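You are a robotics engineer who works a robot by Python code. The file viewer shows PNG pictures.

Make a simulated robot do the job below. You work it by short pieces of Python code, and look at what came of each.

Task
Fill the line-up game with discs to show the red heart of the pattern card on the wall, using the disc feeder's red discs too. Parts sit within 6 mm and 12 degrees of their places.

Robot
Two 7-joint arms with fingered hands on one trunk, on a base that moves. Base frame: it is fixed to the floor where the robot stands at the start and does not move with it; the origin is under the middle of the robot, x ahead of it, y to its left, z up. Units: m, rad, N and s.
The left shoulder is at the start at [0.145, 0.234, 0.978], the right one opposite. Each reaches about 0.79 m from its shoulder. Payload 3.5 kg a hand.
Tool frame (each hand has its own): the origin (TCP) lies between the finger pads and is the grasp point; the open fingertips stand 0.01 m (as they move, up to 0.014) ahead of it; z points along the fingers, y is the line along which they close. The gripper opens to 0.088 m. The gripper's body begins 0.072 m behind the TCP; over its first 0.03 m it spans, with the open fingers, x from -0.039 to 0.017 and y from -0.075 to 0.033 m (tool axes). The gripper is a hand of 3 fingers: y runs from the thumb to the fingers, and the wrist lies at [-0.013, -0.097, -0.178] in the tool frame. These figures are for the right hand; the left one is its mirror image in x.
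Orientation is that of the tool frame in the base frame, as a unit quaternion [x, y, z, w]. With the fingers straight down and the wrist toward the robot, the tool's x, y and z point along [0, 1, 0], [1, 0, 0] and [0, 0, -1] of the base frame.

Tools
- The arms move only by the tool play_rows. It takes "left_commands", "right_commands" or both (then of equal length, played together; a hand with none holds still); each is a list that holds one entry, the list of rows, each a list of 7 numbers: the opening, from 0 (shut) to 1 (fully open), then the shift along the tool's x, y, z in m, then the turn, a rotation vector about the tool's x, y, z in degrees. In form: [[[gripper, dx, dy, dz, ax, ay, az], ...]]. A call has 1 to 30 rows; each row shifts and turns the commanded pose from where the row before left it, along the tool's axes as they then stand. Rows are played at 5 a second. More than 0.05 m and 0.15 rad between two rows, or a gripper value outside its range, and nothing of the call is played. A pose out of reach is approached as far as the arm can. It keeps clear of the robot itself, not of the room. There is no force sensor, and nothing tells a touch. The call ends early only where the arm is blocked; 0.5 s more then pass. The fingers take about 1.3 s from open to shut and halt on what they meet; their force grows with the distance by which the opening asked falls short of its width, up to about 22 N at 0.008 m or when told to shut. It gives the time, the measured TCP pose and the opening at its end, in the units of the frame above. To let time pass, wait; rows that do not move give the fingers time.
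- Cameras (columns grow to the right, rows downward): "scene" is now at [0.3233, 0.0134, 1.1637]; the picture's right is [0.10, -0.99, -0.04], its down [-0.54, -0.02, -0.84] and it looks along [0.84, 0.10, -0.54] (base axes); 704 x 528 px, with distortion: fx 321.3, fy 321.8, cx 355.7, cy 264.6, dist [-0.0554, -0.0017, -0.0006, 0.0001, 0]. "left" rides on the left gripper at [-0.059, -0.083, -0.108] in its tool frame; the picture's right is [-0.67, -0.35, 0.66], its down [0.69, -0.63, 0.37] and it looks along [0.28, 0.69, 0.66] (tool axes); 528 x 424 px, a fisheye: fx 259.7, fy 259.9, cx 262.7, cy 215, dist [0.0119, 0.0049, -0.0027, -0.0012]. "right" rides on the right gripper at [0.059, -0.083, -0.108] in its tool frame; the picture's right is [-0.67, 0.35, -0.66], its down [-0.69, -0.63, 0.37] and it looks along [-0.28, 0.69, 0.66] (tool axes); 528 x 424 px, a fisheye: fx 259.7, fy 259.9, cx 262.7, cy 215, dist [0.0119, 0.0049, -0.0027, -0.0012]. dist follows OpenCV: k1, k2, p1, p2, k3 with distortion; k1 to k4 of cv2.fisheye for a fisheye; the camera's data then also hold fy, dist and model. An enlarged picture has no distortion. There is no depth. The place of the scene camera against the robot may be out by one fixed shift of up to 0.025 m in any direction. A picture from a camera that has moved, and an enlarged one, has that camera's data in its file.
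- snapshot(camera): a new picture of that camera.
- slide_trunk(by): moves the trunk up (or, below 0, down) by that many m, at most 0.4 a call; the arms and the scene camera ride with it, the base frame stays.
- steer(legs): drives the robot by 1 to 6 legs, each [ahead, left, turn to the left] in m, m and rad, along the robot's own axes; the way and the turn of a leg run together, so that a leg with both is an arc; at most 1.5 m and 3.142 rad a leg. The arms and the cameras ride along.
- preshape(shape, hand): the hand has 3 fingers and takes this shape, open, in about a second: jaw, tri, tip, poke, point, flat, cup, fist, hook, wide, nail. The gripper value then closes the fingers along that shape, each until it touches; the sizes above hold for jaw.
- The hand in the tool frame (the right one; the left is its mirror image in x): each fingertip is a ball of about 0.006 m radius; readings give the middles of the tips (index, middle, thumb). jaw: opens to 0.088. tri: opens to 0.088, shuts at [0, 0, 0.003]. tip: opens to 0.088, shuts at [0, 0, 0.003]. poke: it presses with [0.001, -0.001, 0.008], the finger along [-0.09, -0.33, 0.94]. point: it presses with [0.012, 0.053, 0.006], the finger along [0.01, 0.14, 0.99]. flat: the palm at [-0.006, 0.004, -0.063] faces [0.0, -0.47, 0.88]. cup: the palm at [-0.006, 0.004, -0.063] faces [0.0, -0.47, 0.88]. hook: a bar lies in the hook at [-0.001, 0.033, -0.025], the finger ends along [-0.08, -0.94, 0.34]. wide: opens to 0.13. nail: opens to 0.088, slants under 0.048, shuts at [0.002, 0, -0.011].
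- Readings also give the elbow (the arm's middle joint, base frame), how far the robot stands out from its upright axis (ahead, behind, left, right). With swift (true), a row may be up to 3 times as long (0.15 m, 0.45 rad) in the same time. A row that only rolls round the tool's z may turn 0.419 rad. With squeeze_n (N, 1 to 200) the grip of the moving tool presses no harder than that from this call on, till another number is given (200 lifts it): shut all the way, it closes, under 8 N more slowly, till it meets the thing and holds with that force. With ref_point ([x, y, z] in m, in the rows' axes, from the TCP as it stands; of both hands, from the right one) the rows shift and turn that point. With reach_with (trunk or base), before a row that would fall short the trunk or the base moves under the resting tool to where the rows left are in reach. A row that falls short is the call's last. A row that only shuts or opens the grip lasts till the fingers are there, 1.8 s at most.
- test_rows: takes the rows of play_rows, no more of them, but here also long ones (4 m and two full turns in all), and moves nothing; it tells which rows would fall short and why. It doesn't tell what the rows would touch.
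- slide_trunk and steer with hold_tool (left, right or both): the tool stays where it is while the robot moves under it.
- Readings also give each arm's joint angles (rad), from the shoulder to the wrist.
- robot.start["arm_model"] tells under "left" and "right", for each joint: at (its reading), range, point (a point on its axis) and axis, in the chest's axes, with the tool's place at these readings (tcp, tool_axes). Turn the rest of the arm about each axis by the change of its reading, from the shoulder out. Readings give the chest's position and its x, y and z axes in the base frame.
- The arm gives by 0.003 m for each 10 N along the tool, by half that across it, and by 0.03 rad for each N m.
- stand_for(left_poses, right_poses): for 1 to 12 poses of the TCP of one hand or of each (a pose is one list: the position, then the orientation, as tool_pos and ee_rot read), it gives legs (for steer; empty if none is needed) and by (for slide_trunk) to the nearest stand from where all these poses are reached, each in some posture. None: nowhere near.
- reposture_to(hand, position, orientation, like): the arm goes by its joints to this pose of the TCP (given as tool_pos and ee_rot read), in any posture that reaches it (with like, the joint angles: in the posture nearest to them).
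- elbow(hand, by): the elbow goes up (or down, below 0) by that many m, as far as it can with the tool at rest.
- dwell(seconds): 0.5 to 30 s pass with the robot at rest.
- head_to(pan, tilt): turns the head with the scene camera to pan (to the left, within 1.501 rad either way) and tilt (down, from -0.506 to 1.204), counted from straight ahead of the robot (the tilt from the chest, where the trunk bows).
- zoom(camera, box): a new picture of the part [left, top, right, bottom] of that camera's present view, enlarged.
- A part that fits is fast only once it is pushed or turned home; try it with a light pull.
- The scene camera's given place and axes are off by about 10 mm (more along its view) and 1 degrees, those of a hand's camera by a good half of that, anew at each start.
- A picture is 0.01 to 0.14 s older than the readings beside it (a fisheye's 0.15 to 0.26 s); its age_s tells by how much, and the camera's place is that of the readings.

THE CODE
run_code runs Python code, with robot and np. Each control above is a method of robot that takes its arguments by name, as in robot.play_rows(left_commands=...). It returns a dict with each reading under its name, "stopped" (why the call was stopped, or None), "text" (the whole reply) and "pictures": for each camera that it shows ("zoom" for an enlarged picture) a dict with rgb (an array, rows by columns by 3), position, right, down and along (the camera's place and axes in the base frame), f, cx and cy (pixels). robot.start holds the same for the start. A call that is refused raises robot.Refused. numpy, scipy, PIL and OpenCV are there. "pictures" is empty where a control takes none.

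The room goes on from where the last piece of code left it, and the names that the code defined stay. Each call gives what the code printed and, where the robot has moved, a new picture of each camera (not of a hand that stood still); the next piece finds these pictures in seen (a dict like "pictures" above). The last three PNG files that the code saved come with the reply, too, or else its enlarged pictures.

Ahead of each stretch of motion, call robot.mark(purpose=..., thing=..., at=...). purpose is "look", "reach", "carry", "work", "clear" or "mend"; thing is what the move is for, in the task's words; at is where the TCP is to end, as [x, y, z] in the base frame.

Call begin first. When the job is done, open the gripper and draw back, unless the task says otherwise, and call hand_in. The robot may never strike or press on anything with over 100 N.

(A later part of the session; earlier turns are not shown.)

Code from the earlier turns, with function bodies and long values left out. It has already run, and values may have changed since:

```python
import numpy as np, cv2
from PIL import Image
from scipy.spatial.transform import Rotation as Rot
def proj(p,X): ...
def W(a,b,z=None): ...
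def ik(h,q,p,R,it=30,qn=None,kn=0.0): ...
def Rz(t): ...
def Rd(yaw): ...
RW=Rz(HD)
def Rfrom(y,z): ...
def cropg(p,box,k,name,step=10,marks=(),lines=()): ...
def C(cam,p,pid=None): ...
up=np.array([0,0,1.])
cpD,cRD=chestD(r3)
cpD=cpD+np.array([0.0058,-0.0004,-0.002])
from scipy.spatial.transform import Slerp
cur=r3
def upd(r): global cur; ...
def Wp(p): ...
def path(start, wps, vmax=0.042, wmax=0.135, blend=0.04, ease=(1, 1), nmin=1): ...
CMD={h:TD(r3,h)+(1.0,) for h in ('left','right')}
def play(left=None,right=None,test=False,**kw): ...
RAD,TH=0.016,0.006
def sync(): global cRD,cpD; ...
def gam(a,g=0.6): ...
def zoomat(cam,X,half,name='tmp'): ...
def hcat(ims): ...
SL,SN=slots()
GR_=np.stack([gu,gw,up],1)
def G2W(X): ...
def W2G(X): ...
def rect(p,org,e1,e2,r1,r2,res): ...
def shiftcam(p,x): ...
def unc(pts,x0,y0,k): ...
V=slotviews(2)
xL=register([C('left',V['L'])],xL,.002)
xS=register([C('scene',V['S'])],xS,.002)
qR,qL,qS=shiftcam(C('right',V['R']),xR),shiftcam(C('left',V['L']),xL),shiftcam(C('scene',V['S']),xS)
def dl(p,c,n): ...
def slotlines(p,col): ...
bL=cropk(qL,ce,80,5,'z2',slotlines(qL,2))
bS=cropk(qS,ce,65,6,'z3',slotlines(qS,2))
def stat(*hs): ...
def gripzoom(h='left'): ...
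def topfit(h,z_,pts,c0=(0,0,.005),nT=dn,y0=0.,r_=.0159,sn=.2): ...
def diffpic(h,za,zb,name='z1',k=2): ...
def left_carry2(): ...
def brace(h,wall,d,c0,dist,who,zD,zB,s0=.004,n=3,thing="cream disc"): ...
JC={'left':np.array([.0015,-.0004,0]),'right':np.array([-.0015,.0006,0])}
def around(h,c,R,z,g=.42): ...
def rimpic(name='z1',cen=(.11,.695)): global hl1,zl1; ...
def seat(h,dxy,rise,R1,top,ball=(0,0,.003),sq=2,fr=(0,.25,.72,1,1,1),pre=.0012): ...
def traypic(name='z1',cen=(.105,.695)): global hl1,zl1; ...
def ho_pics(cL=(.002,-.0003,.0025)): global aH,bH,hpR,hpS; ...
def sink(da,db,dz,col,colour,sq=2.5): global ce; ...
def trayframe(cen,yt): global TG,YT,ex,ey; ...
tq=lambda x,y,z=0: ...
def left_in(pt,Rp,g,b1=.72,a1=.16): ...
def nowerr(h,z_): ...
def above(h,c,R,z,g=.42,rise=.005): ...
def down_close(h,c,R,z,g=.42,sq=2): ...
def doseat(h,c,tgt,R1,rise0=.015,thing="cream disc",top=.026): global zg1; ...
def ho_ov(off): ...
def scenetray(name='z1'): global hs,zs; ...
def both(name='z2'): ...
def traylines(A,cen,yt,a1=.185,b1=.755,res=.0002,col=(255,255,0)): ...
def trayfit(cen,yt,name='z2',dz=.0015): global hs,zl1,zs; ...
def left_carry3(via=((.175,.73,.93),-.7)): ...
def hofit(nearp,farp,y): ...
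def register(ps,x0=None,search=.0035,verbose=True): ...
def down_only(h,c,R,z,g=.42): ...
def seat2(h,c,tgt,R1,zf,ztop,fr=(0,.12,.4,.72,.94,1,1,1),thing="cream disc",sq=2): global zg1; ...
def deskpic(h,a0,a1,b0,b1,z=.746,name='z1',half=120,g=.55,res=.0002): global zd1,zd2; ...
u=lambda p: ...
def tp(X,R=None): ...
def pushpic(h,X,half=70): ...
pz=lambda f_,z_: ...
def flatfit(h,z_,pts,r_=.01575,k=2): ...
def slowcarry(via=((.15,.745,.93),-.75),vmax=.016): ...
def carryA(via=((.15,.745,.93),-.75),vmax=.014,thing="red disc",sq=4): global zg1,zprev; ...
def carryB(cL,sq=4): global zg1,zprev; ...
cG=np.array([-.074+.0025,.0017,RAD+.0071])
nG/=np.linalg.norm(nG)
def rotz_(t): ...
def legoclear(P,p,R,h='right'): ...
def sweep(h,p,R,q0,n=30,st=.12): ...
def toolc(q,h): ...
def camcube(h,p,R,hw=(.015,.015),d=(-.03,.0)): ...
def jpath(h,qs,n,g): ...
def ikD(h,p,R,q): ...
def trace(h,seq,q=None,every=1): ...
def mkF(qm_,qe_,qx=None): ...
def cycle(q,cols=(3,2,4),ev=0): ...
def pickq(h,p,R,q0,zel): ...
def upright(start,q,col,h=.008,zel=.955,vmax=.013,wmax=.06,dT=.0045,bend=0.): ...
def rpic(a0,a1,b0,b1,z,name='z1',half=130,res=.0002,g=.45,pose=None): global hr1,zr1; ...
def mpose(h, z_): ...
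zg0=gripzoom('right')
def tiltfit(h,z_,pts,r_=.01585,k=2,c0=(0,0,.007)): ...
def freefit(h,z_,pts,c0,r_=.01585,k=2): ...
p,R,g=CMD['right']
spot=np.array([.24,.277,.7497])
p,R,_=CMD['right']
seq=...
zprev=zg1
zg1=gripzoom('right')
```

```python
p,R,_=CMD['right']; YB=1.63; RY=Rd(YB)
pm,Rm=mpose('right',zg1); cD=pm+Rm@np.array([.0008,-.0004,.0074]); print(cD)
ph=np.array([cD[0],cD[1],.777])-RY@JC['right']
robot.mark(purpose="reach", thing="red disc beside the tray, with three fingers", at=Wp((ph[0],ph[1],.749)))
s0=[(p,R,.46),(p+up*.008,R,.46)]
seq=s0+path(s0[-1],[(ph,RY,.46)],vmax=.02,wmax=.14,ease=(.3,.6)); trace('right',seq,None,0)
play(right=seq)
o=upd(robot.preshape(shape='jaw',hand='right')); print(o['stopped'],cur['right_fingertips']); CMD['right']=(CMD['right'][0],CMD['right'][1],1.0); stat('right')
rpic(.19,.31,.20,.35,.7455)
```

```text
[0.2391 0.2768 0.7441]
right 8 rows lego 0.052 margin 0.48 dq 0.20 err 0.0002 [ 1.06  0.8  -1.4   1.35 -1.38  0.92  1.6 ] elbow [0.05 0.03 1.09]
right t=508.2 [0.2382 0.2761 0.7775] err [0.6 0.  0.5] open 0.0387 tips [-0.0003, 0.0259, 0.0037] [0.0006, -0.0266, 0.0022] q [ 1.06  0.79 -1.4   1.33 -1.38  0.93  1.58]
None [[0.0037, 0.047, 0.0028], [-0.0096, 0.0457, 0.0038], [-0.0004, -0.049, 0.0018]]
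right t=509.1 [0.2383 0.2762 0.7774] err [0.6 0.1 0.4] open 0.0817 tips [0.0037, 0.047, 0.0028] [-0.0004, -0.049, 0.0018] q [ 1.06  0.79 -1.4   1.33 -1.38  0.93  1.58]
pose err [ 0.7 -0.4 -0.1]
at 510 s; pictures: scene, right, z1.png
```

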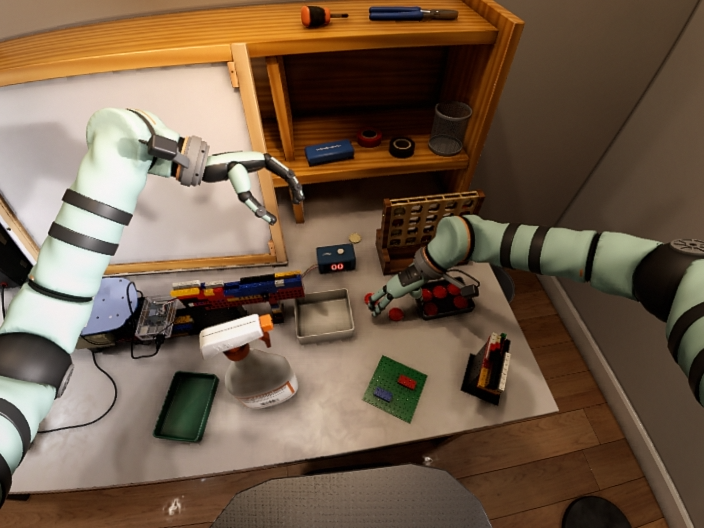

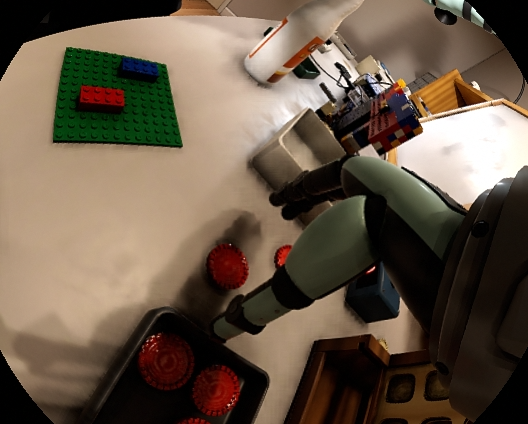

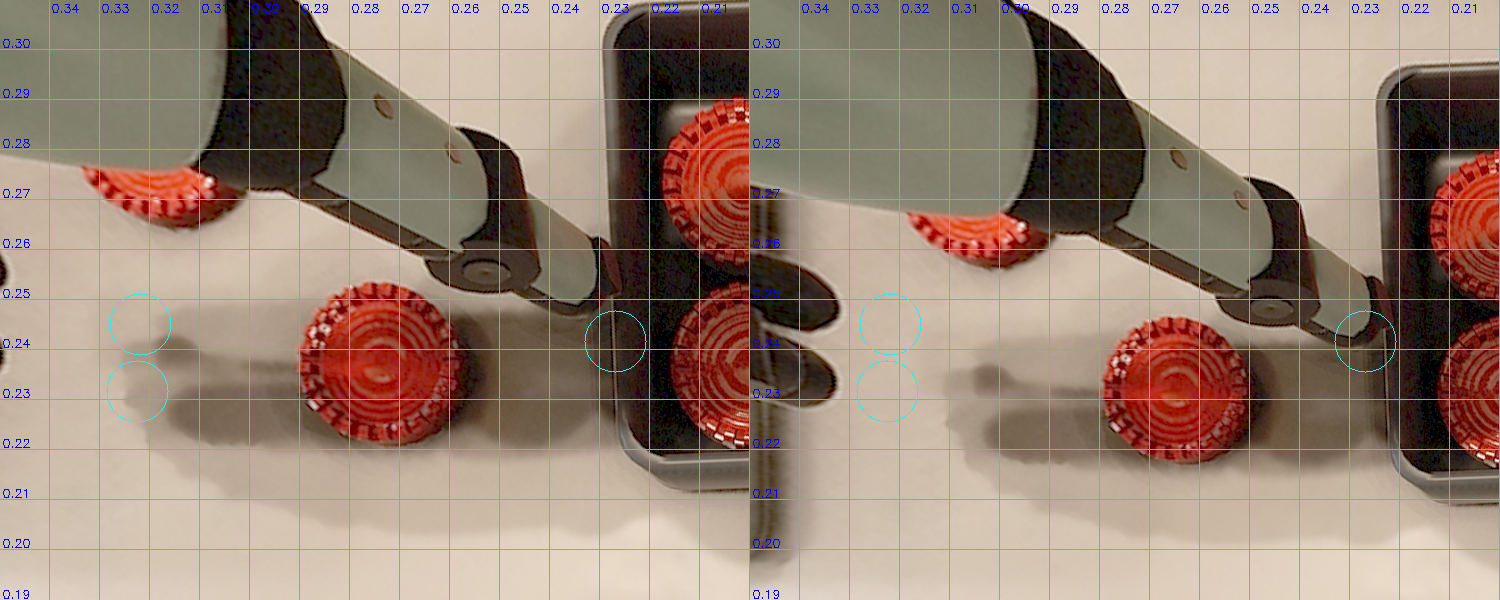

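```python
c_=np.array([.2378,.2745]); pg=np.array([*c_,.7585])-RY@JC['right']; p=CMD['right'][0]
play(right=[(p+(pg-p)*f,RY,g) for f,g in ((.05,.42),(.2,.42),(.45,.42),(.8,.42),(1,.42))],squeeze_n=4)
def gz(h='right',name='z1',g=.5):
    z_=gripzoom(h); Image.fromarray(cropg(dict(rgb=gam(z_['rgb'],g)),(0,0,528,528),2,None)).save(name+'.png'); print(nowerr(h,z_),cur[h+'_fingertips']); return z_
zg0=gz()
```

```text
right t=512.9 [0.237  0.2736 0.761 ] err [ 0.6 -0.2  2.5] open 0.0359 tips [0.0052, 0.024, 0.0034] [0.0001, -0.0243, 0.0031] q [ 1.03  0.77 -1.4   1.28 -1.37  0.93  1.54]
(array([ 1. , -1.5,  0.6]), array([-0.0008, -0.0003,  0.0022])) [[0.0052, 0.024, 0.0034], [-0.0089, 0.0236, 0.0033], [0.0001, -0.0243, 0.0031]]
at 513 s; pictures: scene, right, z1.png
```

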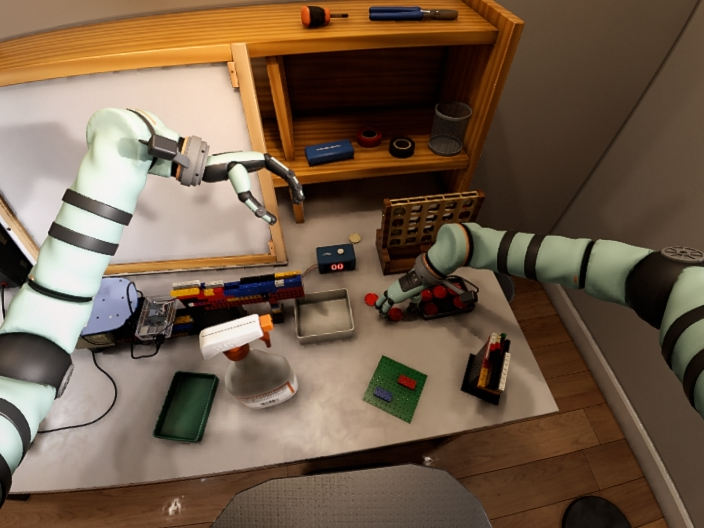

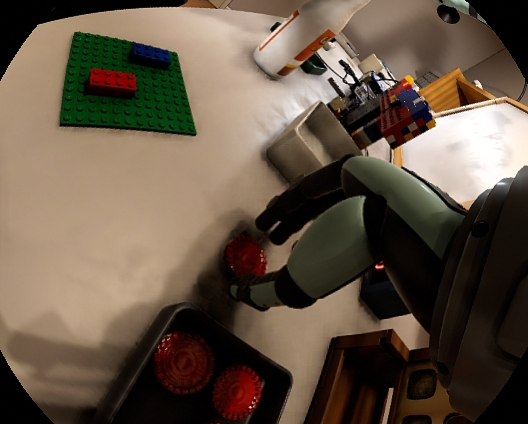

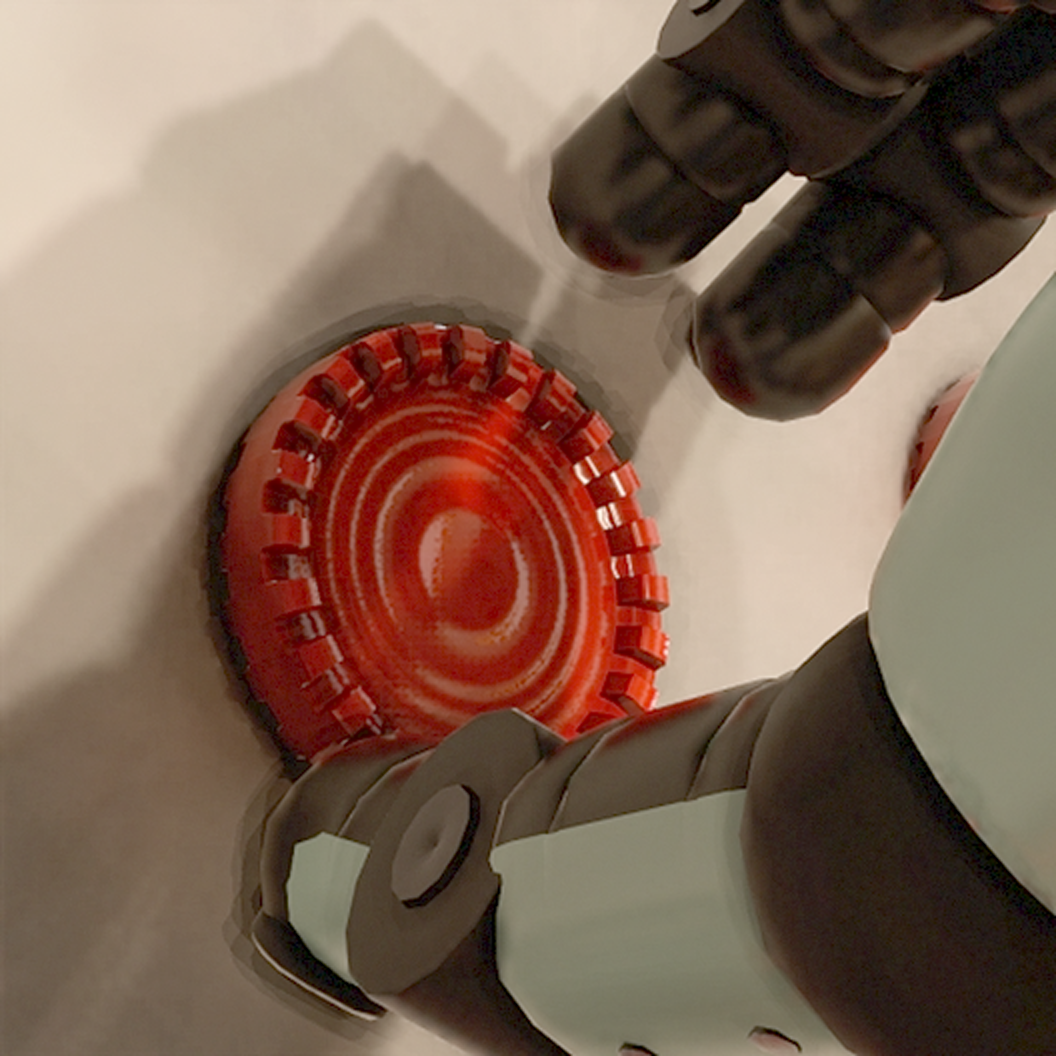

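```python
pts=[(413,325),(460,326),(510,342),(556,373),(597,415),(630,463),(655,520),(667,580),(669,640),(656,697),(368,340),(330,362),(298,402),(275,455),(271,520),(277,590),(299,655),(335,715)]
c,nT=tiltfit('right',zg0,pts,c0=(0,0,.016)); c2,n2=freefit('right',zg0,pts,c)
```

```text
level fit [-1.92  1.93 18.23] rms 0.89 desk [0.2387 0.2756 0.7428]
free fit [-2.45  2.95 19.44] n desk [-0.029  0.003  1.   ] rms 0.51 desk [0.2392 0.2766 0.7415]
at 513 s; pictures: none, as the robot has not moved
```

```python
p,R,g=CMD['right']; cN=(p+R@np.array([-.0018,.0016,0]))[:2]
down_only('right',cN,RY,.7483,g=.42); zg0=gz()
```

```text
right t=513.9 [0.2369 0.2736 0.7496] err [ 0.3 -1.2  1.3] open 0.0359 tips [0.0046, 0.0241, 0.0022] [0.0001, -0.0243, 0.0031] q [ 1.02  0.74 -1.4   1.24 -1.37  0.93  1.51]
(array([ 1.3, -0.7,  0.6]), array([-0.0014,  0.    ,  0.0016])) [[0.0046, 0.0241, 0.0022], [-0.0089, 0.0236, 0.0033], [0.0001, -0.0243, 0.0031]]
at 514 s; pictures: scene, right, z1.png
```

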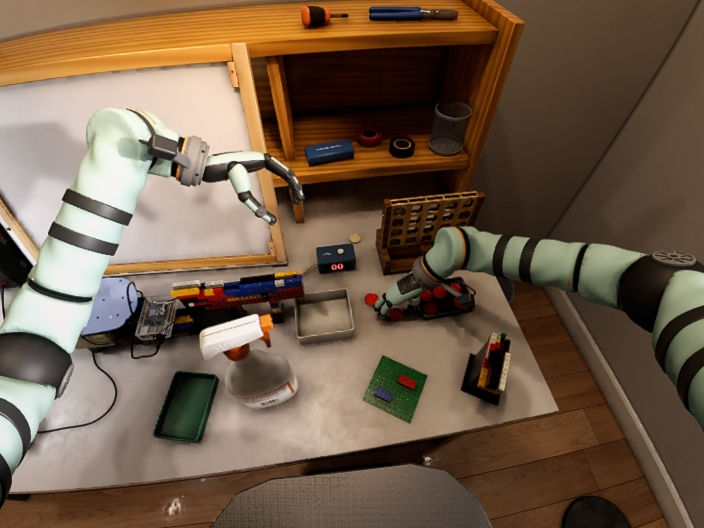

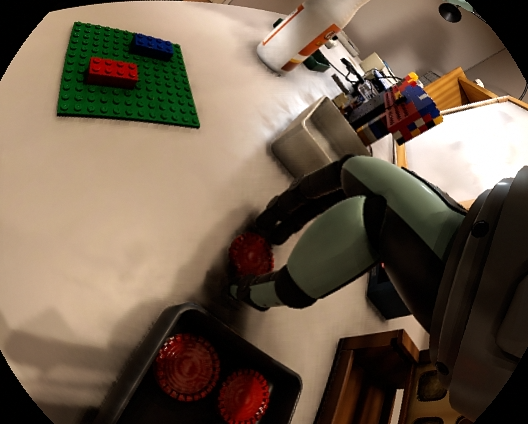

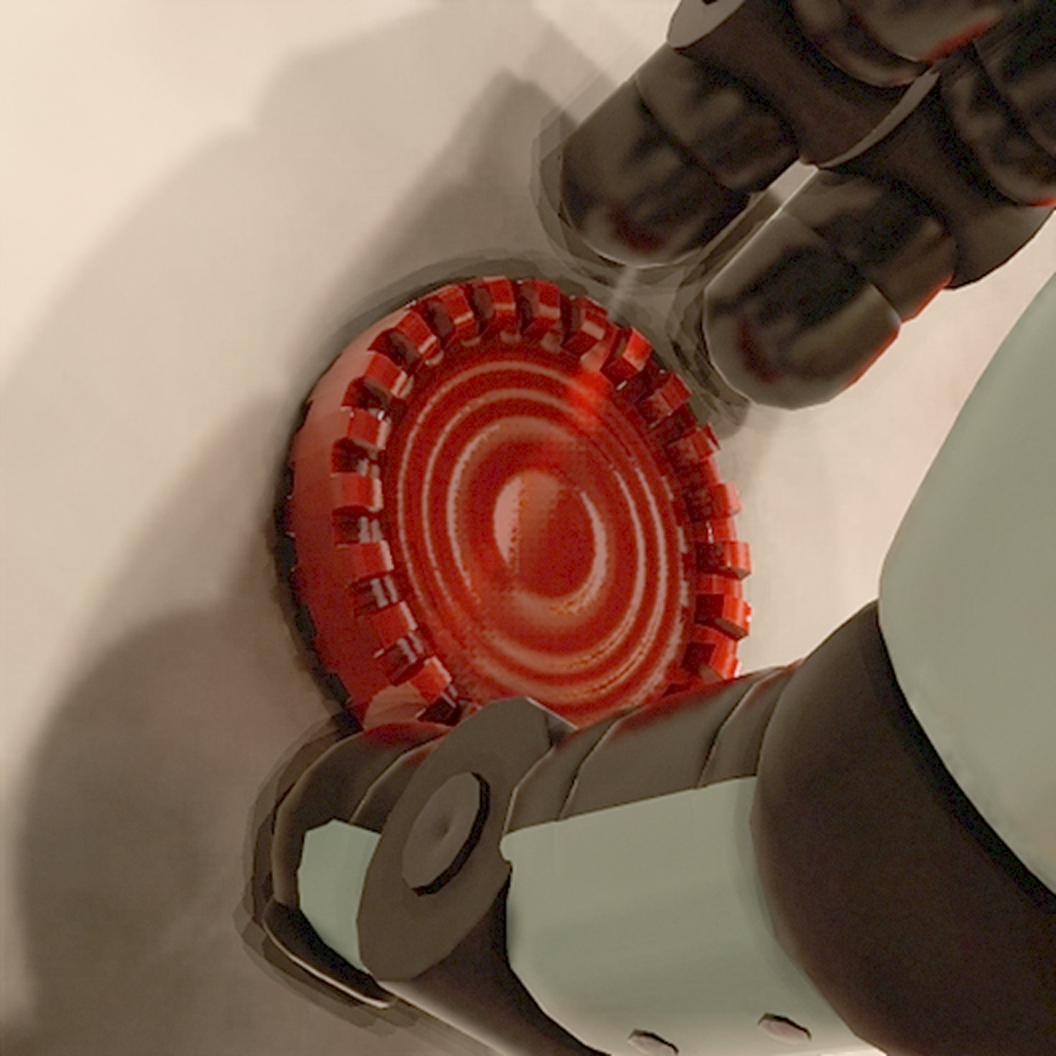

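```python
pts=[(440,292),(485,278),(536,280),(585,298),(632,330),(674,375),(710,428),(735,488),(748,550),(750,612),(738,672),(402,318),(370,360),(350,418),(346,485),(352,555),(376,622),(412,685)]
c,nT=tiltfit('right',zg0,pts); c2,n2=freefit('right',zg0,pts,c)
```

```text
level fit [-1.12  0.67 10.01] rms 0.55 desk [0.2379 0.2744 0.7396]
free fit [-0.94  0.32  9.6 ] n desk [-0.005  0.011  1.   ] rms 0.36 desk [0.2378 0.274  0.74  ]
at 514 s; pictures: none, as the robot has not moved
```

```python
p,R,g=CMD['right']; p=p-up*.0009+R@np.array([.0006,-.0005,0])
play(right=[(p,R,g),(p,R,0),(p,R,0),(p+up*.0003,R,0)],squeeze_n=2)
zg1=gz(); diffpic('right',zg0,zg1,'z2',k=1)
```

```text
right t=515.1 [0.2361 0.2737 0.7502] err [ 0.1 -0.6  2.5] open 0.0268 tips [0.0053, 0.0189, 0.0026] [0.0005, -0.0211, 0.0029] q [ 1.02  0.74 -1.4   1.24 -1.36  0.93  1.51]
(array([ 1.7, -0.4,  1.2]), array([ 0.0004, -0.0003,  0.0018])) [[0.0053, 0.0189, 0.0026], [-0.0091, 0.0188, 0.003], [0.0005, -0.0211, 0.0029]]
at 515 s; pictures: scene, right, z1.png, z2.png
```

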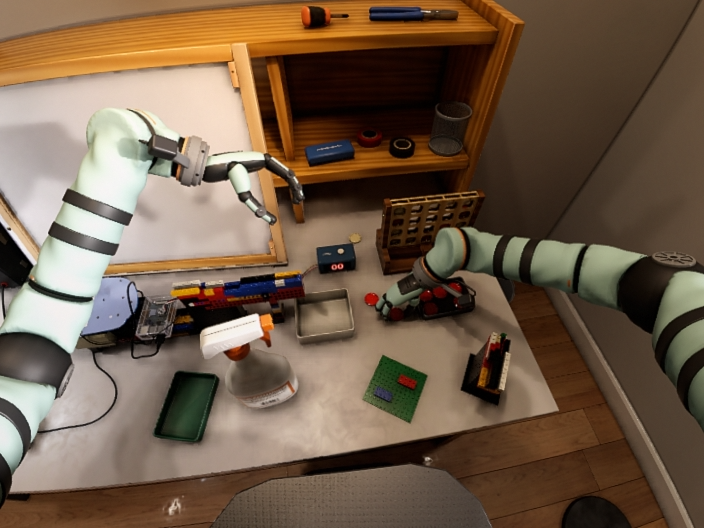

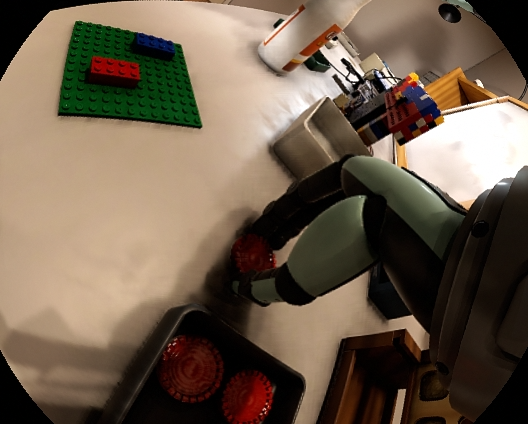

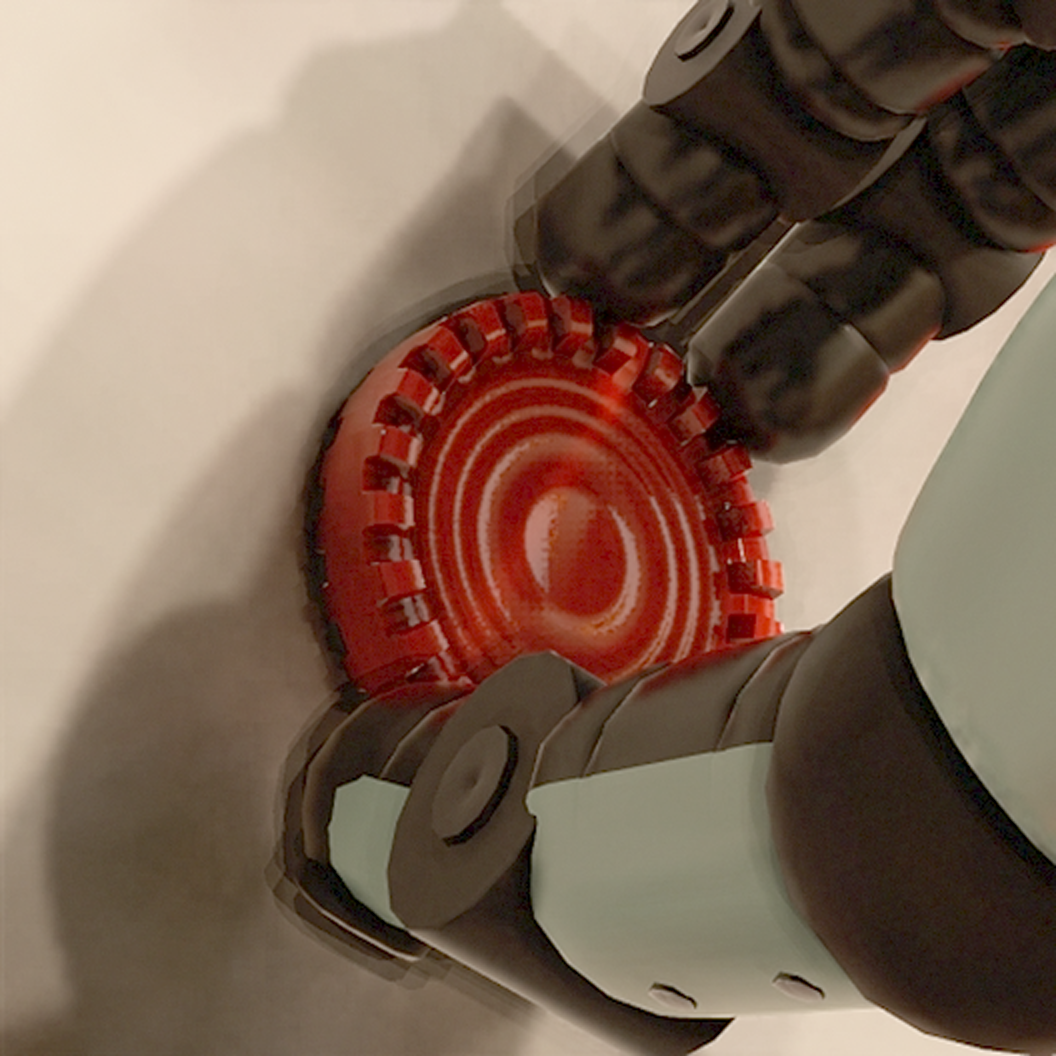

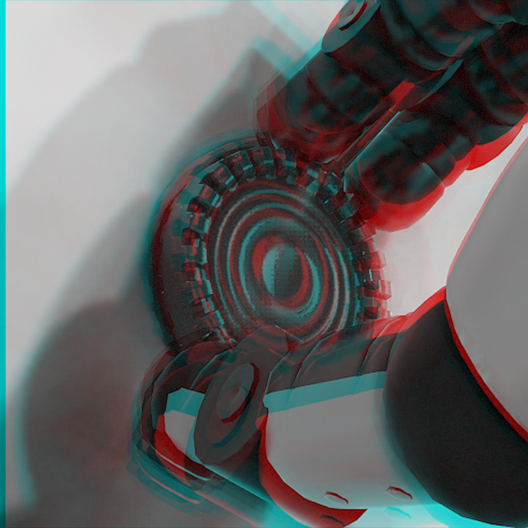

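```python
pts=[(472,309),(518,294),(568,297),(617,318),(663,347),(706,392),(742,446),(768,505),(781,567),(783,628),(433,337),(402,378),(382,437),(378,503),(384,573),(407,640)]
c,nT=tiltfit('right',zg1,pts); cref,nref=topfit('right',zg1,unc(pts,0,0,2),y0=-.0003)
rpic(.19,.31,.14,.29,.7595,half=150,res=.00015)
```

```text
level fit [-2.15 -0.63  8.35] rms 0.82 desk [0.2383 0.2732 0.7418]
disc in tool [-2.41 -0.32  8.74] [ 0.012  0.017 -1.   ] r 15.94 rms 0.44
pose err [ 0.9 -0.5  1.9]
at 515 s; pictures: z1.png
```

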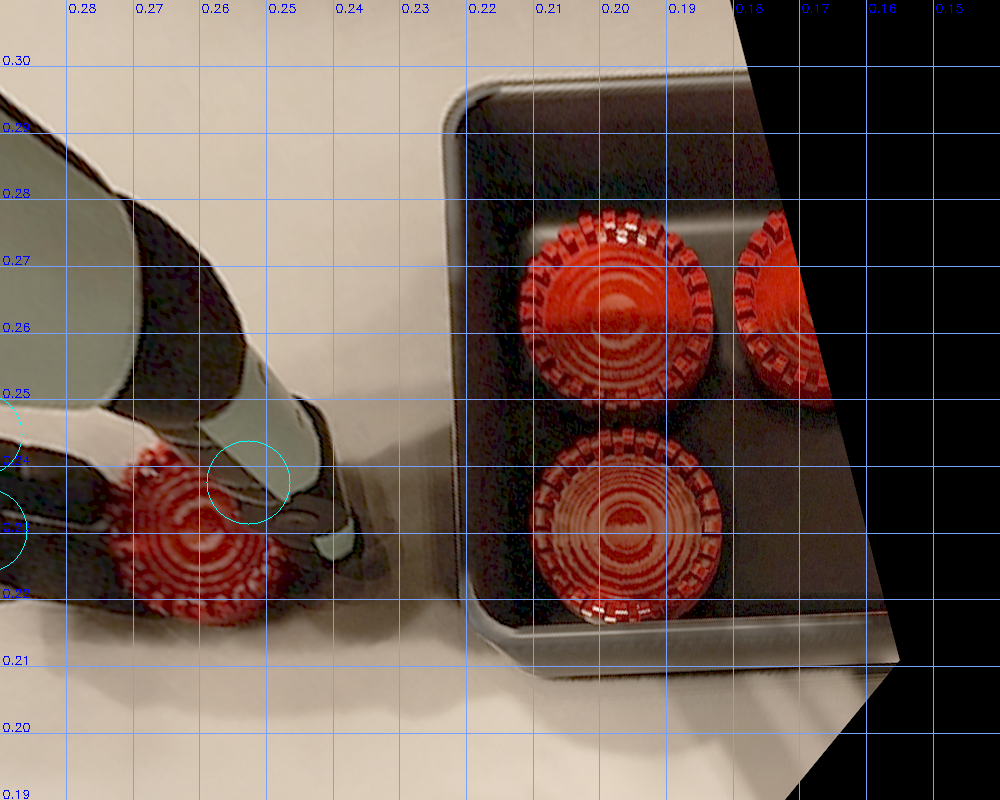

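```python
def toseat(tgt,cT,R1=None,top=.7745,thing="red disc",rise_first=.017):
    global zg1,zprev
    p,R,_=CMD['right']; R1=R if R1 is None else R1; pe=np.array([*tgt,0])-R1@np.array([cT[0],cT[1],0]); pe[2]=top
    robot.mark(purpose="work", thing=thing+", seated deeper in the fingers on a corner", at=Wp((pe[0],pe[1],.7668)))
    s0=[(p+up*.0015,R,0),(p+up*.004,R,0)]; d=pe-p; d[2]=0; L=np.linalg.norm(d); m=p+d*min(1,rise_first/L); m[2]=top-.0015
    seq=s0+path(s0[-1],[(m,R,0),(pe,R1,0)],vmax=.0105,wmax=.06,blend=.006,ease=(.6,1))
    print(np.round([s_[0] for s_ in seq],4).tolist()); trace('right',seq,None,0)
    zprev=zg1; play(right=seq,squeeze_n=2); zg1=gripzoom('right'); diffpic('right',zprev,zg1,'z2',k=1)
toseat((.2268,.2142),(-.002,-.001))
rpic(.19,.27,.16,.26,.7595,half=90,res=.00013)
```

```text
[[0.236, 0.2743, 0.7492], [0.236, 0.2743, 0.7517], [0.2353, 0.2708, 0.7561], [0.2341, 0.2644, 0.7643], [0.2328, 0.2576, 0.7714], [0.231, 0.2482, 0.7733], [0.2291, 0.238, 0.7737], [0.2272, 0.2278, 0.7741], [0.2254, 0.2184, 0.7744], [0.2247, 0.2151, 0.7745]]
right 10 rows lego 0.017 margin 1.14 dq 0.03 err 0.0001 [ 0.99  0.93 -1.37  1.37 -1.33  0.97  1.45] elbow [ 0.03 -0.01  1.1 ]
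right t=517.4 [0.2235 0.2134 0.7758] err [-1.3 -1.7  1.3] open 0.0268 tips [0.0053, 0.0189, 0.0026] [0.0005, -0.0211, 0.0029] q [ 1.    0.92 -1.37  1.36 -1.33  0.98  1.43]
pose err [-0.1 -1.9  0.8]
at 517 s; pictures: scene, right, z2.png, z1.png
```

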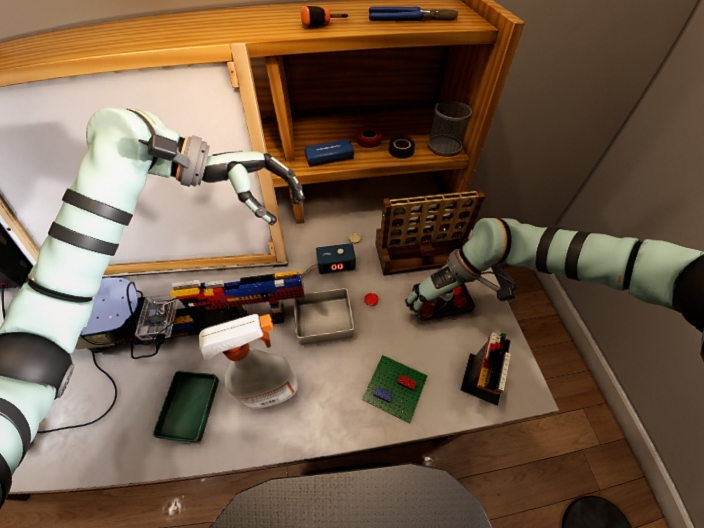

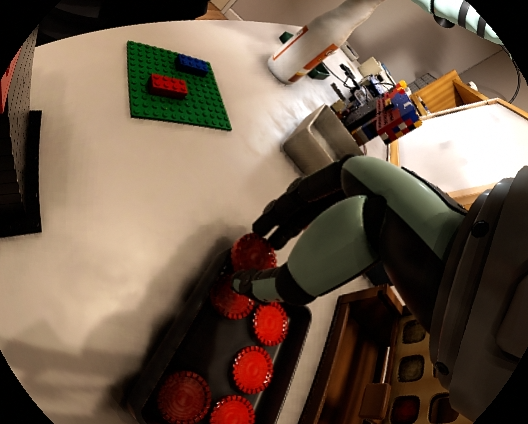

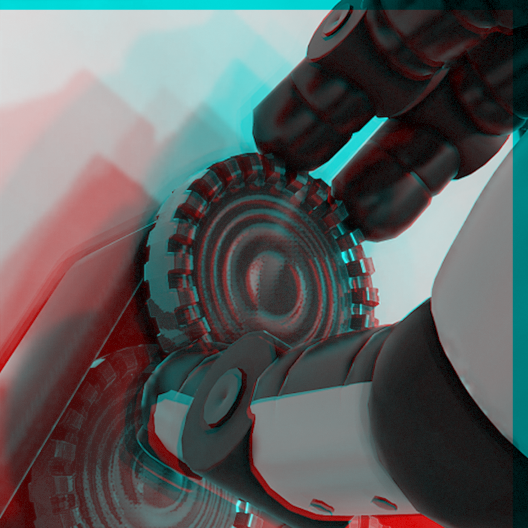

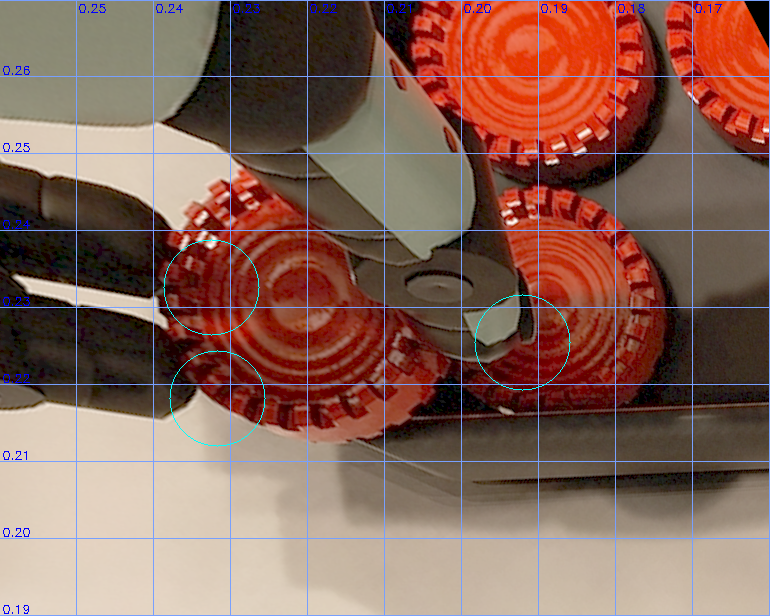

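```python
def press(zf,l=(0,0)):
    global zg1,zprev
    p,R,_=CMD['right']; zprev=zg1; p=p+np.array([l[0],l[1],0]); zs=[z_ for z_ in (.7725,.7703,.7688) if z_<p[2]-.0005 and z_>zf+.0005]+[zf]
    if len(zs)==1: zs=[(p[2]+zf)/2,zf]
    play(right=[(np.array([p[0],p[1],z_]),R,0) for z_ in zs],squeeze_n=2); zg1=gz(); diffpic('right',zprev,zg1,'z2',k=1)
press(.7678,(0,.001))
```

```text
right t=518.6 [0.2244 0.2162 0.7675] err [-0.3  0.1 -0.3] open 0.0272 tips [0.0048, 0.017, 0.003] [0.0005, -0.0211, 0.0029] q [ 0.99  0.9  -1.37  1.33 -1.33  0.98  1.42]
(array([-0.2, -1.2, -0. ]), array([-0.0008, -0.0005,  0.0007])) [[0.0048, 0.017, 0.003], [-0.0091, 0.0188, 0.003], [0.0005, -0.0211, 0.0029]]
at 519 s; pictures: scene, right, z1.png, z2.png
```

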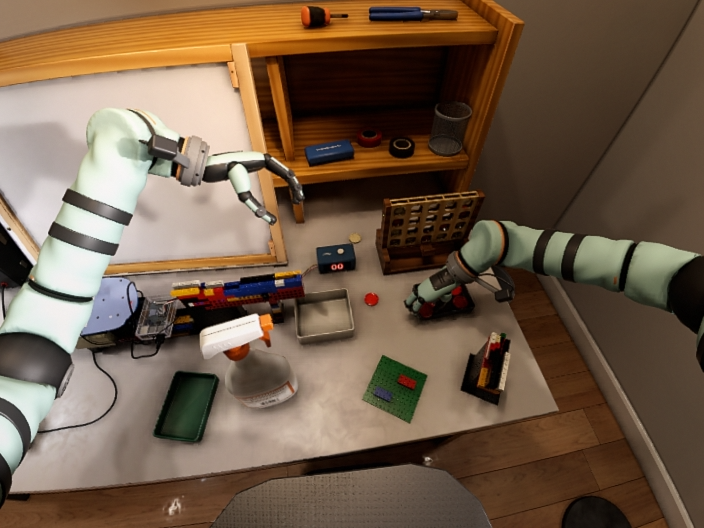

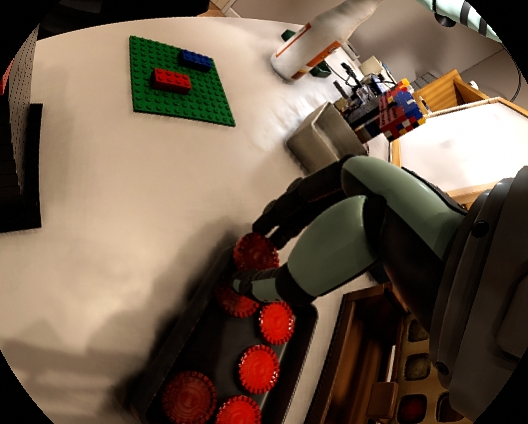

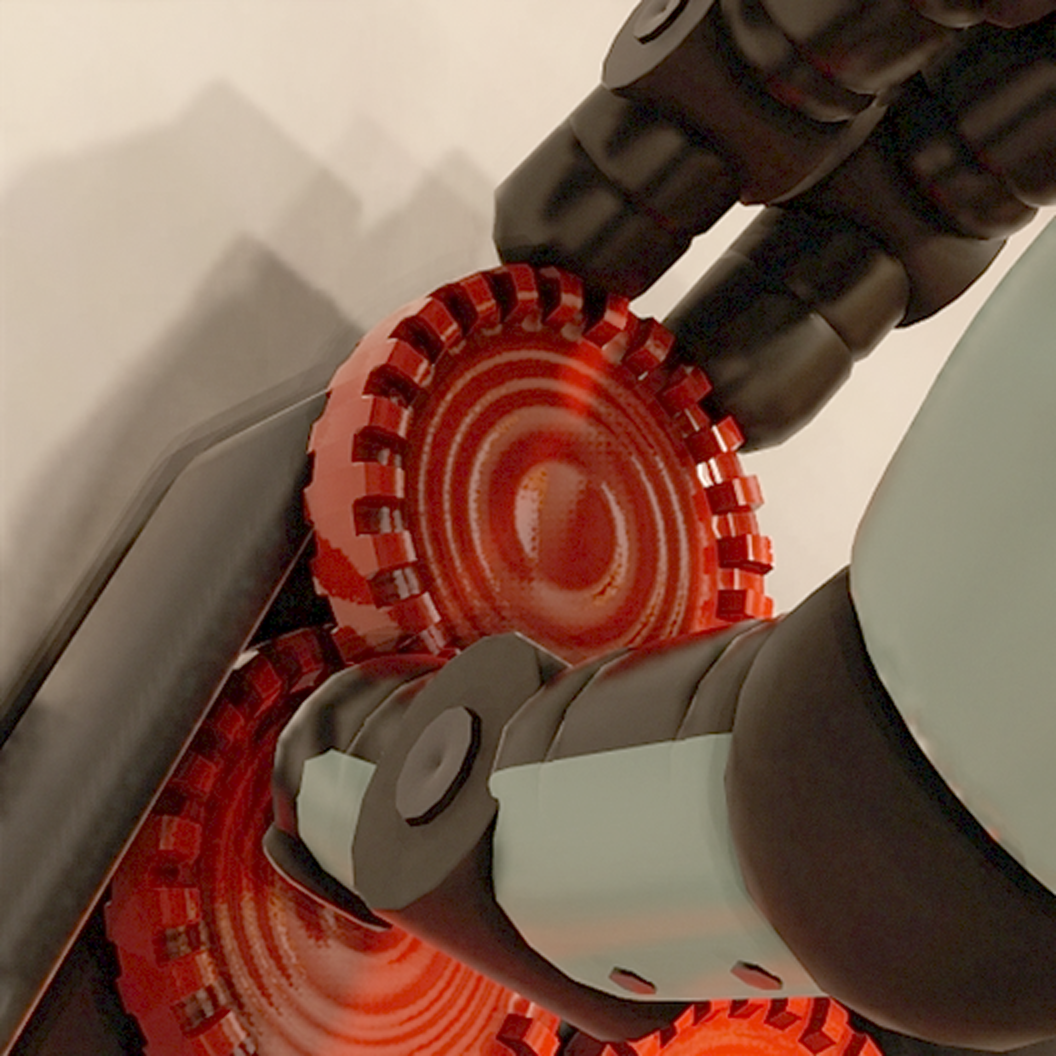

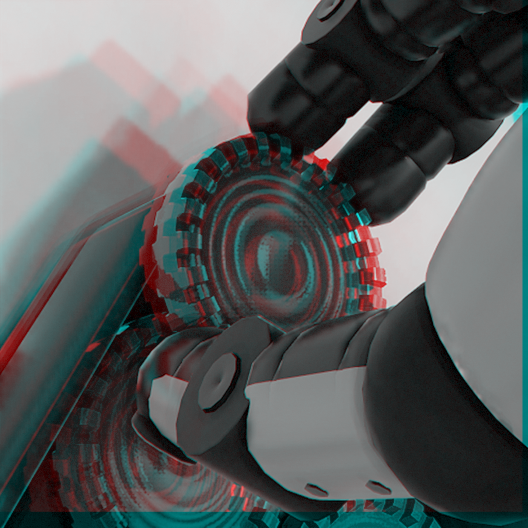

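```python
pts=[(458,280),(506,265),(556,267),(606,288),(654,318),(697,366),(733,420),(760,480),(772,542),(774,603),(420,308),(389,349),(370,408),(365,474),(372,545),(395,613)]
c,nT=tiltfit('right',zg1,pts); cH,nH=topfit('right',zg1,unc(pts,0,0,2),y0=-.0003); print('slip',np.round((cH-cref)*1e3,2))
def upright(start,q,col,cT,nT=(0,0,-1),h=.006,vmax=.013,wmax=.06,side=0.,yw=0.,roll=.11):
    # rim-held disc from the seat to upright over a slot; the hand pitches up on the way
    p,R,_=start; n=-np.array(nT,float); n/=np.linalg.norm(n); Rdisc=Rfrom((0,1,0),n); Ri=Rfrom((0,np.cos(roll),np.sin(roll)),SN)@Rdisc.T
    pi_=SL[col-1]+np.array([0,0,RAD+h])-Ri@np.array(cT); pv=pi_+np.array([-.035,0,.006])
    s0=[(p+up*.002,R,0),(p+up*.006,R,0)]; p1=p+np.array([0,0,.028])
    Rm=Rz(yw)@Slerp([0,1],Rot.from_matrix([R,Ri]))(.5).as_matrix(); pm=(p1+pv)/2+np.array([-.01,side,.012])
    return s0+path(s0[-1],[(p1,R,0),(pm,Rm,0),(pv,Ri,0),(pi_,Ri,0)],vmax=vmax,wmax=wmax,blend=.015,ease=(.6,1))
def minq6(seq,q):
    qq=np.array(q,float); m=9
    for p,R,g in seq: qq=ik('right',qq,cRD.T@(p-cpD),cRD.T@R)[0]; m=min(m,qq[5])
    return m
sync(); q0=cur['right_joint angles']
for side in (0,.03,.06):
    for yw in (0,.15,.3):
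        s_=upright(CMD['right'],q0,3,(-.002,-.001,.005),side=side,yw=yw); print(side,yw,'min q6 %.2f'%minq6(s_,q0),end=' '); trace('right',s_,None,0)
```

```text
level fit [-1.76 -0.86  4.82] rms 0.73 desk [0.2262 0.2155 0.7627]
disc in tool [-2.11 -0.3   5.43] [ 0.013  0.009 -1.   ] r 15.90 rms 0.42
slip [ 0.3   0.01 -3.3 ]
0 0 min q6 -0.57 right 34 rows lego 0.015 margin 0.67 dq 0.07 err 0.0002 [ 0.75  0.99 -1.09  1.43 -2.01 -0.57  1.99] elbow [-0.02 -0.03  1.07]
0 0.15 min q6 0.28 right 35 rows lego 0.015 margin 0.75 dq 0.11 err 0.0002 [ 0.4   0.53 -0.21  1.41 -1.09  0.55 -0.07] elbow [-0.07  0.05  0.95]
0 0.3 min q6 0.37 right 36 rows lego 0.015 margin 0.82 dq 0.09 err 0.0002 [ 0.41  0.56 -0.25  1.41 -1.01  0.52 -0.11] elbow [-0.07  0.04  0.96]
0.03 0 min q6 -0.45 right 34 rows lego 0.015 margin 0.45 dq 0.13 err 0.0002 [ 0.62  0.91 -0.85  1.43 -2.41 -0.45  2.19] elbow [-0.04 -0.02  1.04]
0.03 0.15 min q6 0.21 right 35 rows lego 0.015 margin 0.72 dq 0.12 err 0.0002 [ 0.4   0.51 -0.19  1.41 -1.13  0.57 -0.05] elbow [-0.07  0.05  0.95]
0.03 0.3 min q6 0.34 right 36 rows lego 0.015 margin 0.79 dq 0.10 err 0.0002 [ 0.4   0.55 -0.23  1.41 -1.05  0.54 -0.09] elbow [-0.07  0.04  0.96]
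0.06 0 min q6 -0.41 right 34 rows lego 0.015 margin 0.24 dq 0.15 err 0.0001 [ 0.58  0.87 -0.75  1.42 -2.62 -0.41  2.33] elbow [-0.05 -0.02  1.03]
0.06 0.15 min q6 0.10 right 35 rows lego 0.015 margin 0.69 dq 0.16 err 0.0002 [ 0.39  0.5  -0.18  1.41 -1.16  0.58 -0.04] elbow [-0.07  0.05  0.95]
0.06 0.3 min q6 0.31 right 36 rows lego 0.015 margin 0.76 dq 0.11 err 0.0002 [ 0.4   0.53 -0.21  1.41 -1.08  0.55 -0.07] elbow [-0.07  0.05  0.95]
at 519 s; pictures: none, as the robot has not moved
```

```python
def upright(col,cT,nT=(0,0,-1),h=.007,vmax=.014,wmax=.072,side=0.,yw=.3,roll=.11,back=.03):
    p,R,_=CMD['right']; n=-np.array(nT,float); n/=np.linalg.norm(n); Rdisc=Rfrom((0,1,0),n); Ri=Rfrom((0,np.cos(roll),np.sin(roll)),SN)@Rdisc.T
    pi_=SL[col-1]+np.array([0,0,RAD+h])-Ri@np.array(cT); pv=pi_+np.array([-back,0,.004])
    s0=[(p+up*.002,R,0),(p+up*.006,R,0)]; p1=p+np.array([0,0,.026])
    Rm=Rz(yw)@Slerp([0,1],Rot.from_matrix([R,Ri]))(.5).as_matrix(); pm=(p1+pv)/2+np.array([-.008,side,.012])
    return s0,[(p1,R,0),(pm,Rm,0),(pv,Ri,0),(pi_,Ri,0)],dict(vmax=vmax,wmax=wmax,blend=.015,ease=(.6,1))
cTB=np.array([-.0021,-.0008,.0047])
s0,K,kw=upright(3,cTB,nT=(.012,.01,-1)); seq=s0+path(s0[-1],K[:3],**kw); print('min q6 %.2f'%minq6(seq,cur['right_joint angles'])); trace('right',seq,None,4); piB,RiB,_=K[3]
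o=play(right=seq,test=True); assert 'every row' in o['text'] and len(seq)<=30
robot.mark(purpose="carry", thing="red disc to column 3", at=Wp(piB-up*.011))
zprev=zg1; play(right=seq,squeeze_n=4); zg1=gripzoom('right'); diffpic('right',zprev,zg1,'z2',k=1.5)
```

```text
min q6 0.39
0 [0.225 0.216 0.77 ] z [ 0.  0. -1.] y [-0.06  1.    0.  ] [ 0.99  0.91 -1.37  1.34 -1.33  0.97  1.43] elb [ 0.03 -0.    1.09] lego 0.015 bot 0.281
4 [0.231 0.214 0.802] z [ 0.07  0.02 -1.  ] y [-0.08  1.    0.01] [ 1.01  0.99 -1.34  1.46 -1.33  0.94  1.44] elb [ 0.02 -0.02  1.11] lego 0.032 bot 0.284
8 [0.252 0.207 0.834] z [ 0.33  0.1  -0.94] y [-0.17  0.99  0.04] [ 0.93  1.08 -1.22  1.57 -1.3   0.8   1.26] elb [-0.   -0.04  1.12] lego 0.041 bot 0.288
12 [0.273 0.2   0.865] z [ 0.55  0.19 -0.81] y [-0.26  0.97  0.05] [ 0.81  1.13 -1.06  1.62 -1.2   0.72  0.97] elb [-0.03 -0.05  1.11] lego 0.056 bot 0.297
16 [0.296 0.193 0.892] z [ 0.75  0.23 -0.63] y [-0.26  0.96  0.04] [ 0.67  1.12 -0.88  1.65 -1.1   0.61  0.71] elb [-0.05 -0.06  1.09] lego 0.066 bot 0.306
20 [0.321 0.186 0.913] z [ 0.9   0.16 -0.4 ] y [-0.16  0.99  0.05] [ 0.5   1.03 -0.67  1.66 -1.03  0.43  0.53] elb [-0.08 -0.05  1.05] lego 0.067 bot 0.311
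24 [0.346 0.18  0.935] z [ 0.99  0.07 -0.15] y [-0.06  1.    0.08] [ 0.36  0.8  -0.42  1.61 -1.    0.4   0.2 ] elb [-0.1  -0.01  0.99] lego 0.061 bot 0.316
right 28 rows lego 0.015 margin 0.85 dq 0.10 err 0.0002 [ 0.32  0.63 -0.27  1.56 -0.99  0.46 -0.03] elbow [-0.1   0.02  0.96]
TEST every row is in reach
right fingertips at the last pose, as now bent (base frame): [[1.422, -0.411, 0.944], [1.422, -0.412, 0.958], [1.445, -0.443, 0.944]]
right t=524.6 [0.3617 0.1759 0.9465] err [ 1.2  0.1 -0.4] open 0.0253 tips [0.005, 0.0185, 0.0037] [0.0005, -0.0211, 0.0029] q [ 0.33  0.63 -0.27  1.55 -0.99  0.46 -0.04]
at 525 s; pictures: scene, right, z2.png
```

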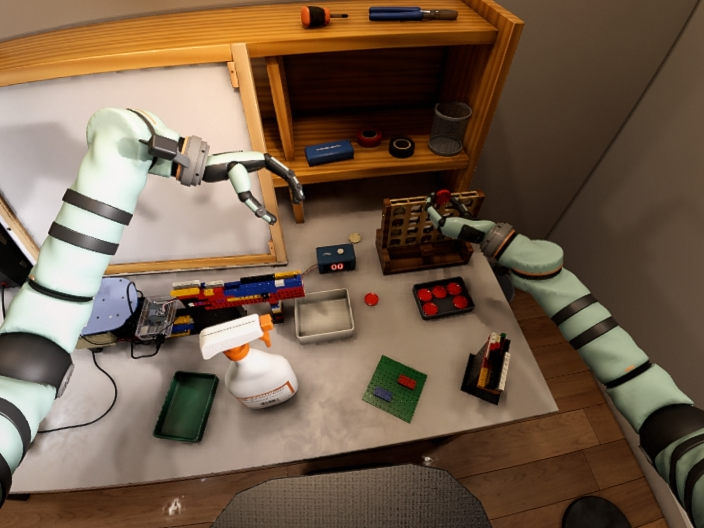

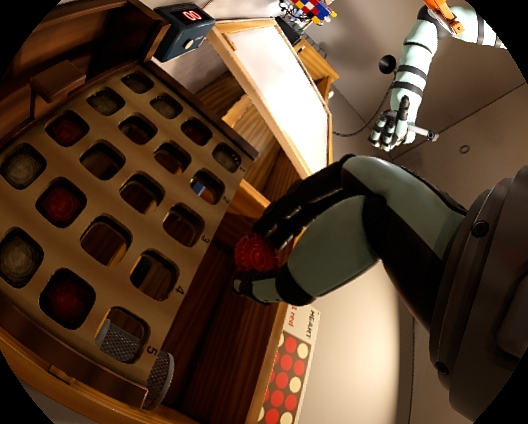

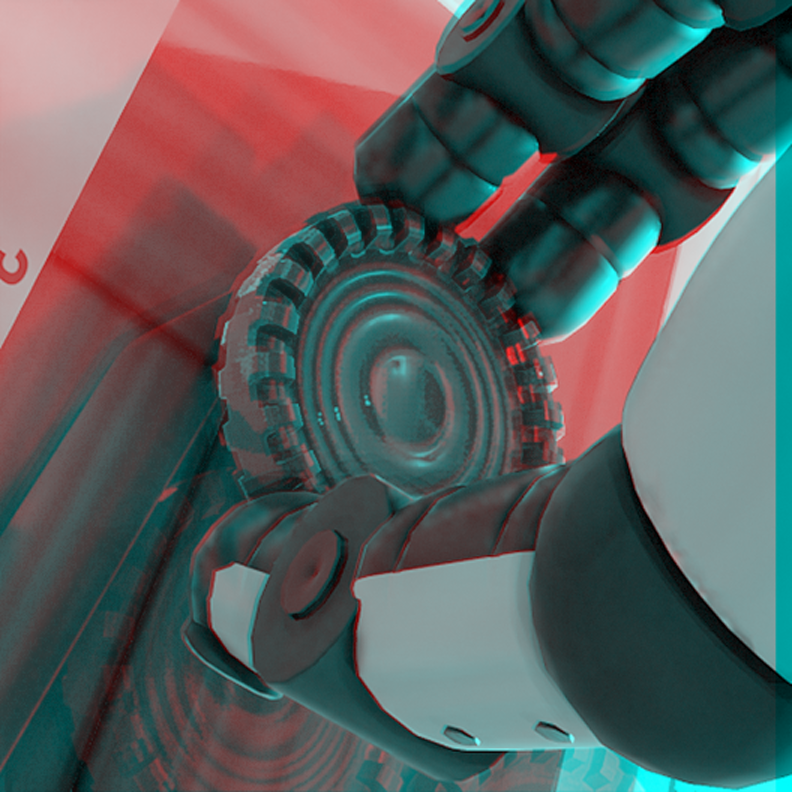

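```python
seq=path(CMD['right'],[(piB+np.array([-.001,0,0]),RiB,0)],vmax=.011); play(right=seq,squeeze_n=4)
def lookB(col,cT,name='z1',nT=(0,0,1)):
    global V,xL,xS,qL,qS,cG,nG,bL,bS
    Xs=W(*SL[col-1]); V=dict(S=zoomat('scene',Xs,44),L=zoomat('left',Xs,44),Rw=robot.snapshot(camera='right')['pictures']['right'],Rm=zoomat('right',W(*(SL[col-1]-up*.03)),130),R=gripzoom('right'))
    xS=register([C('scene',V['S'])],xS,.003,False); qS=shiftcam(C('scene',V['S']),xS); xL=register([C('left',V['L'])],xL,.0035,False); qL=shiftcam(C('left',V['L']),xL)
    pm,Rm=mpose('right',V['R']); c=W(*(pm+Rm@np.array(cT))); n=RW@Rm@np.array(nT,float); cG,nG=W2G(c),n@GR_
    print('by pose: u %.2f w %.2f h %.2f'%(cG[0]*1e3-37*(col-3),cG[1]*1e3,(cG[2]-RAD)*1e3),np.round(nG,3),'xL',np.round(xL*1e3,1),'xS',np.round(xS*1e3,1))
    showB(c,n,col,name)
def showB(c,n,col,name='z1',model=True):
    global bL,bS
    def cr(p,half,k):
        uv=proj(p,G2W((.037*(col-3),0,.014))); h,w=p['rgb'].shape[:2]; x0=int(np.clip(uv[0]-half,0,w-2*half)); y0=int(np.clip(uv[1]-half,0,h-2*half))
        return cropg(dict(rgb=gam(p['rgb'],.6)),(x0,y0,x0+2*half,y0+2*half),k,None,lines=slotlines(p,col)+(dl(p,c,n) if model else [])),(x0,y0,k)
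    A,bL=cr(qL,65,6); B,bS=cr(qS,78,5); Image.fromarray(hcat([A,B])).save(name+'.png')
lookB(3,cTB)
Image.fromarray(gam(rect(C('right',V['Rw']),(0,-.0084,0),(1,0,0),(0,0,1),(-.115,.115),(.04,-.14),.00025),.45)).save('z2.png')
```

```text
right t=525.8 [0.3901 0.1762 0.943 ] err [0.6 0.5 0.1] open 0.0253 tips [0.005, 0.0185, 0.0037] [0.0005, -0.0211, 0.0029] q [ 0.42  0.59 -0.27  1.41 -0.98  0.52 -0.09]
by pose: u 0.08 w -0.00 h 6.95 [-0.013  1.    -0.013] xL [-0.1  1.2  0.5 -0.  -0.3  0.4] xS [ 0.3  1.1 -1.4 -0.1  1.  -0.1]
at 526 s; pictures: scene, right, z1.png, z2.png
```

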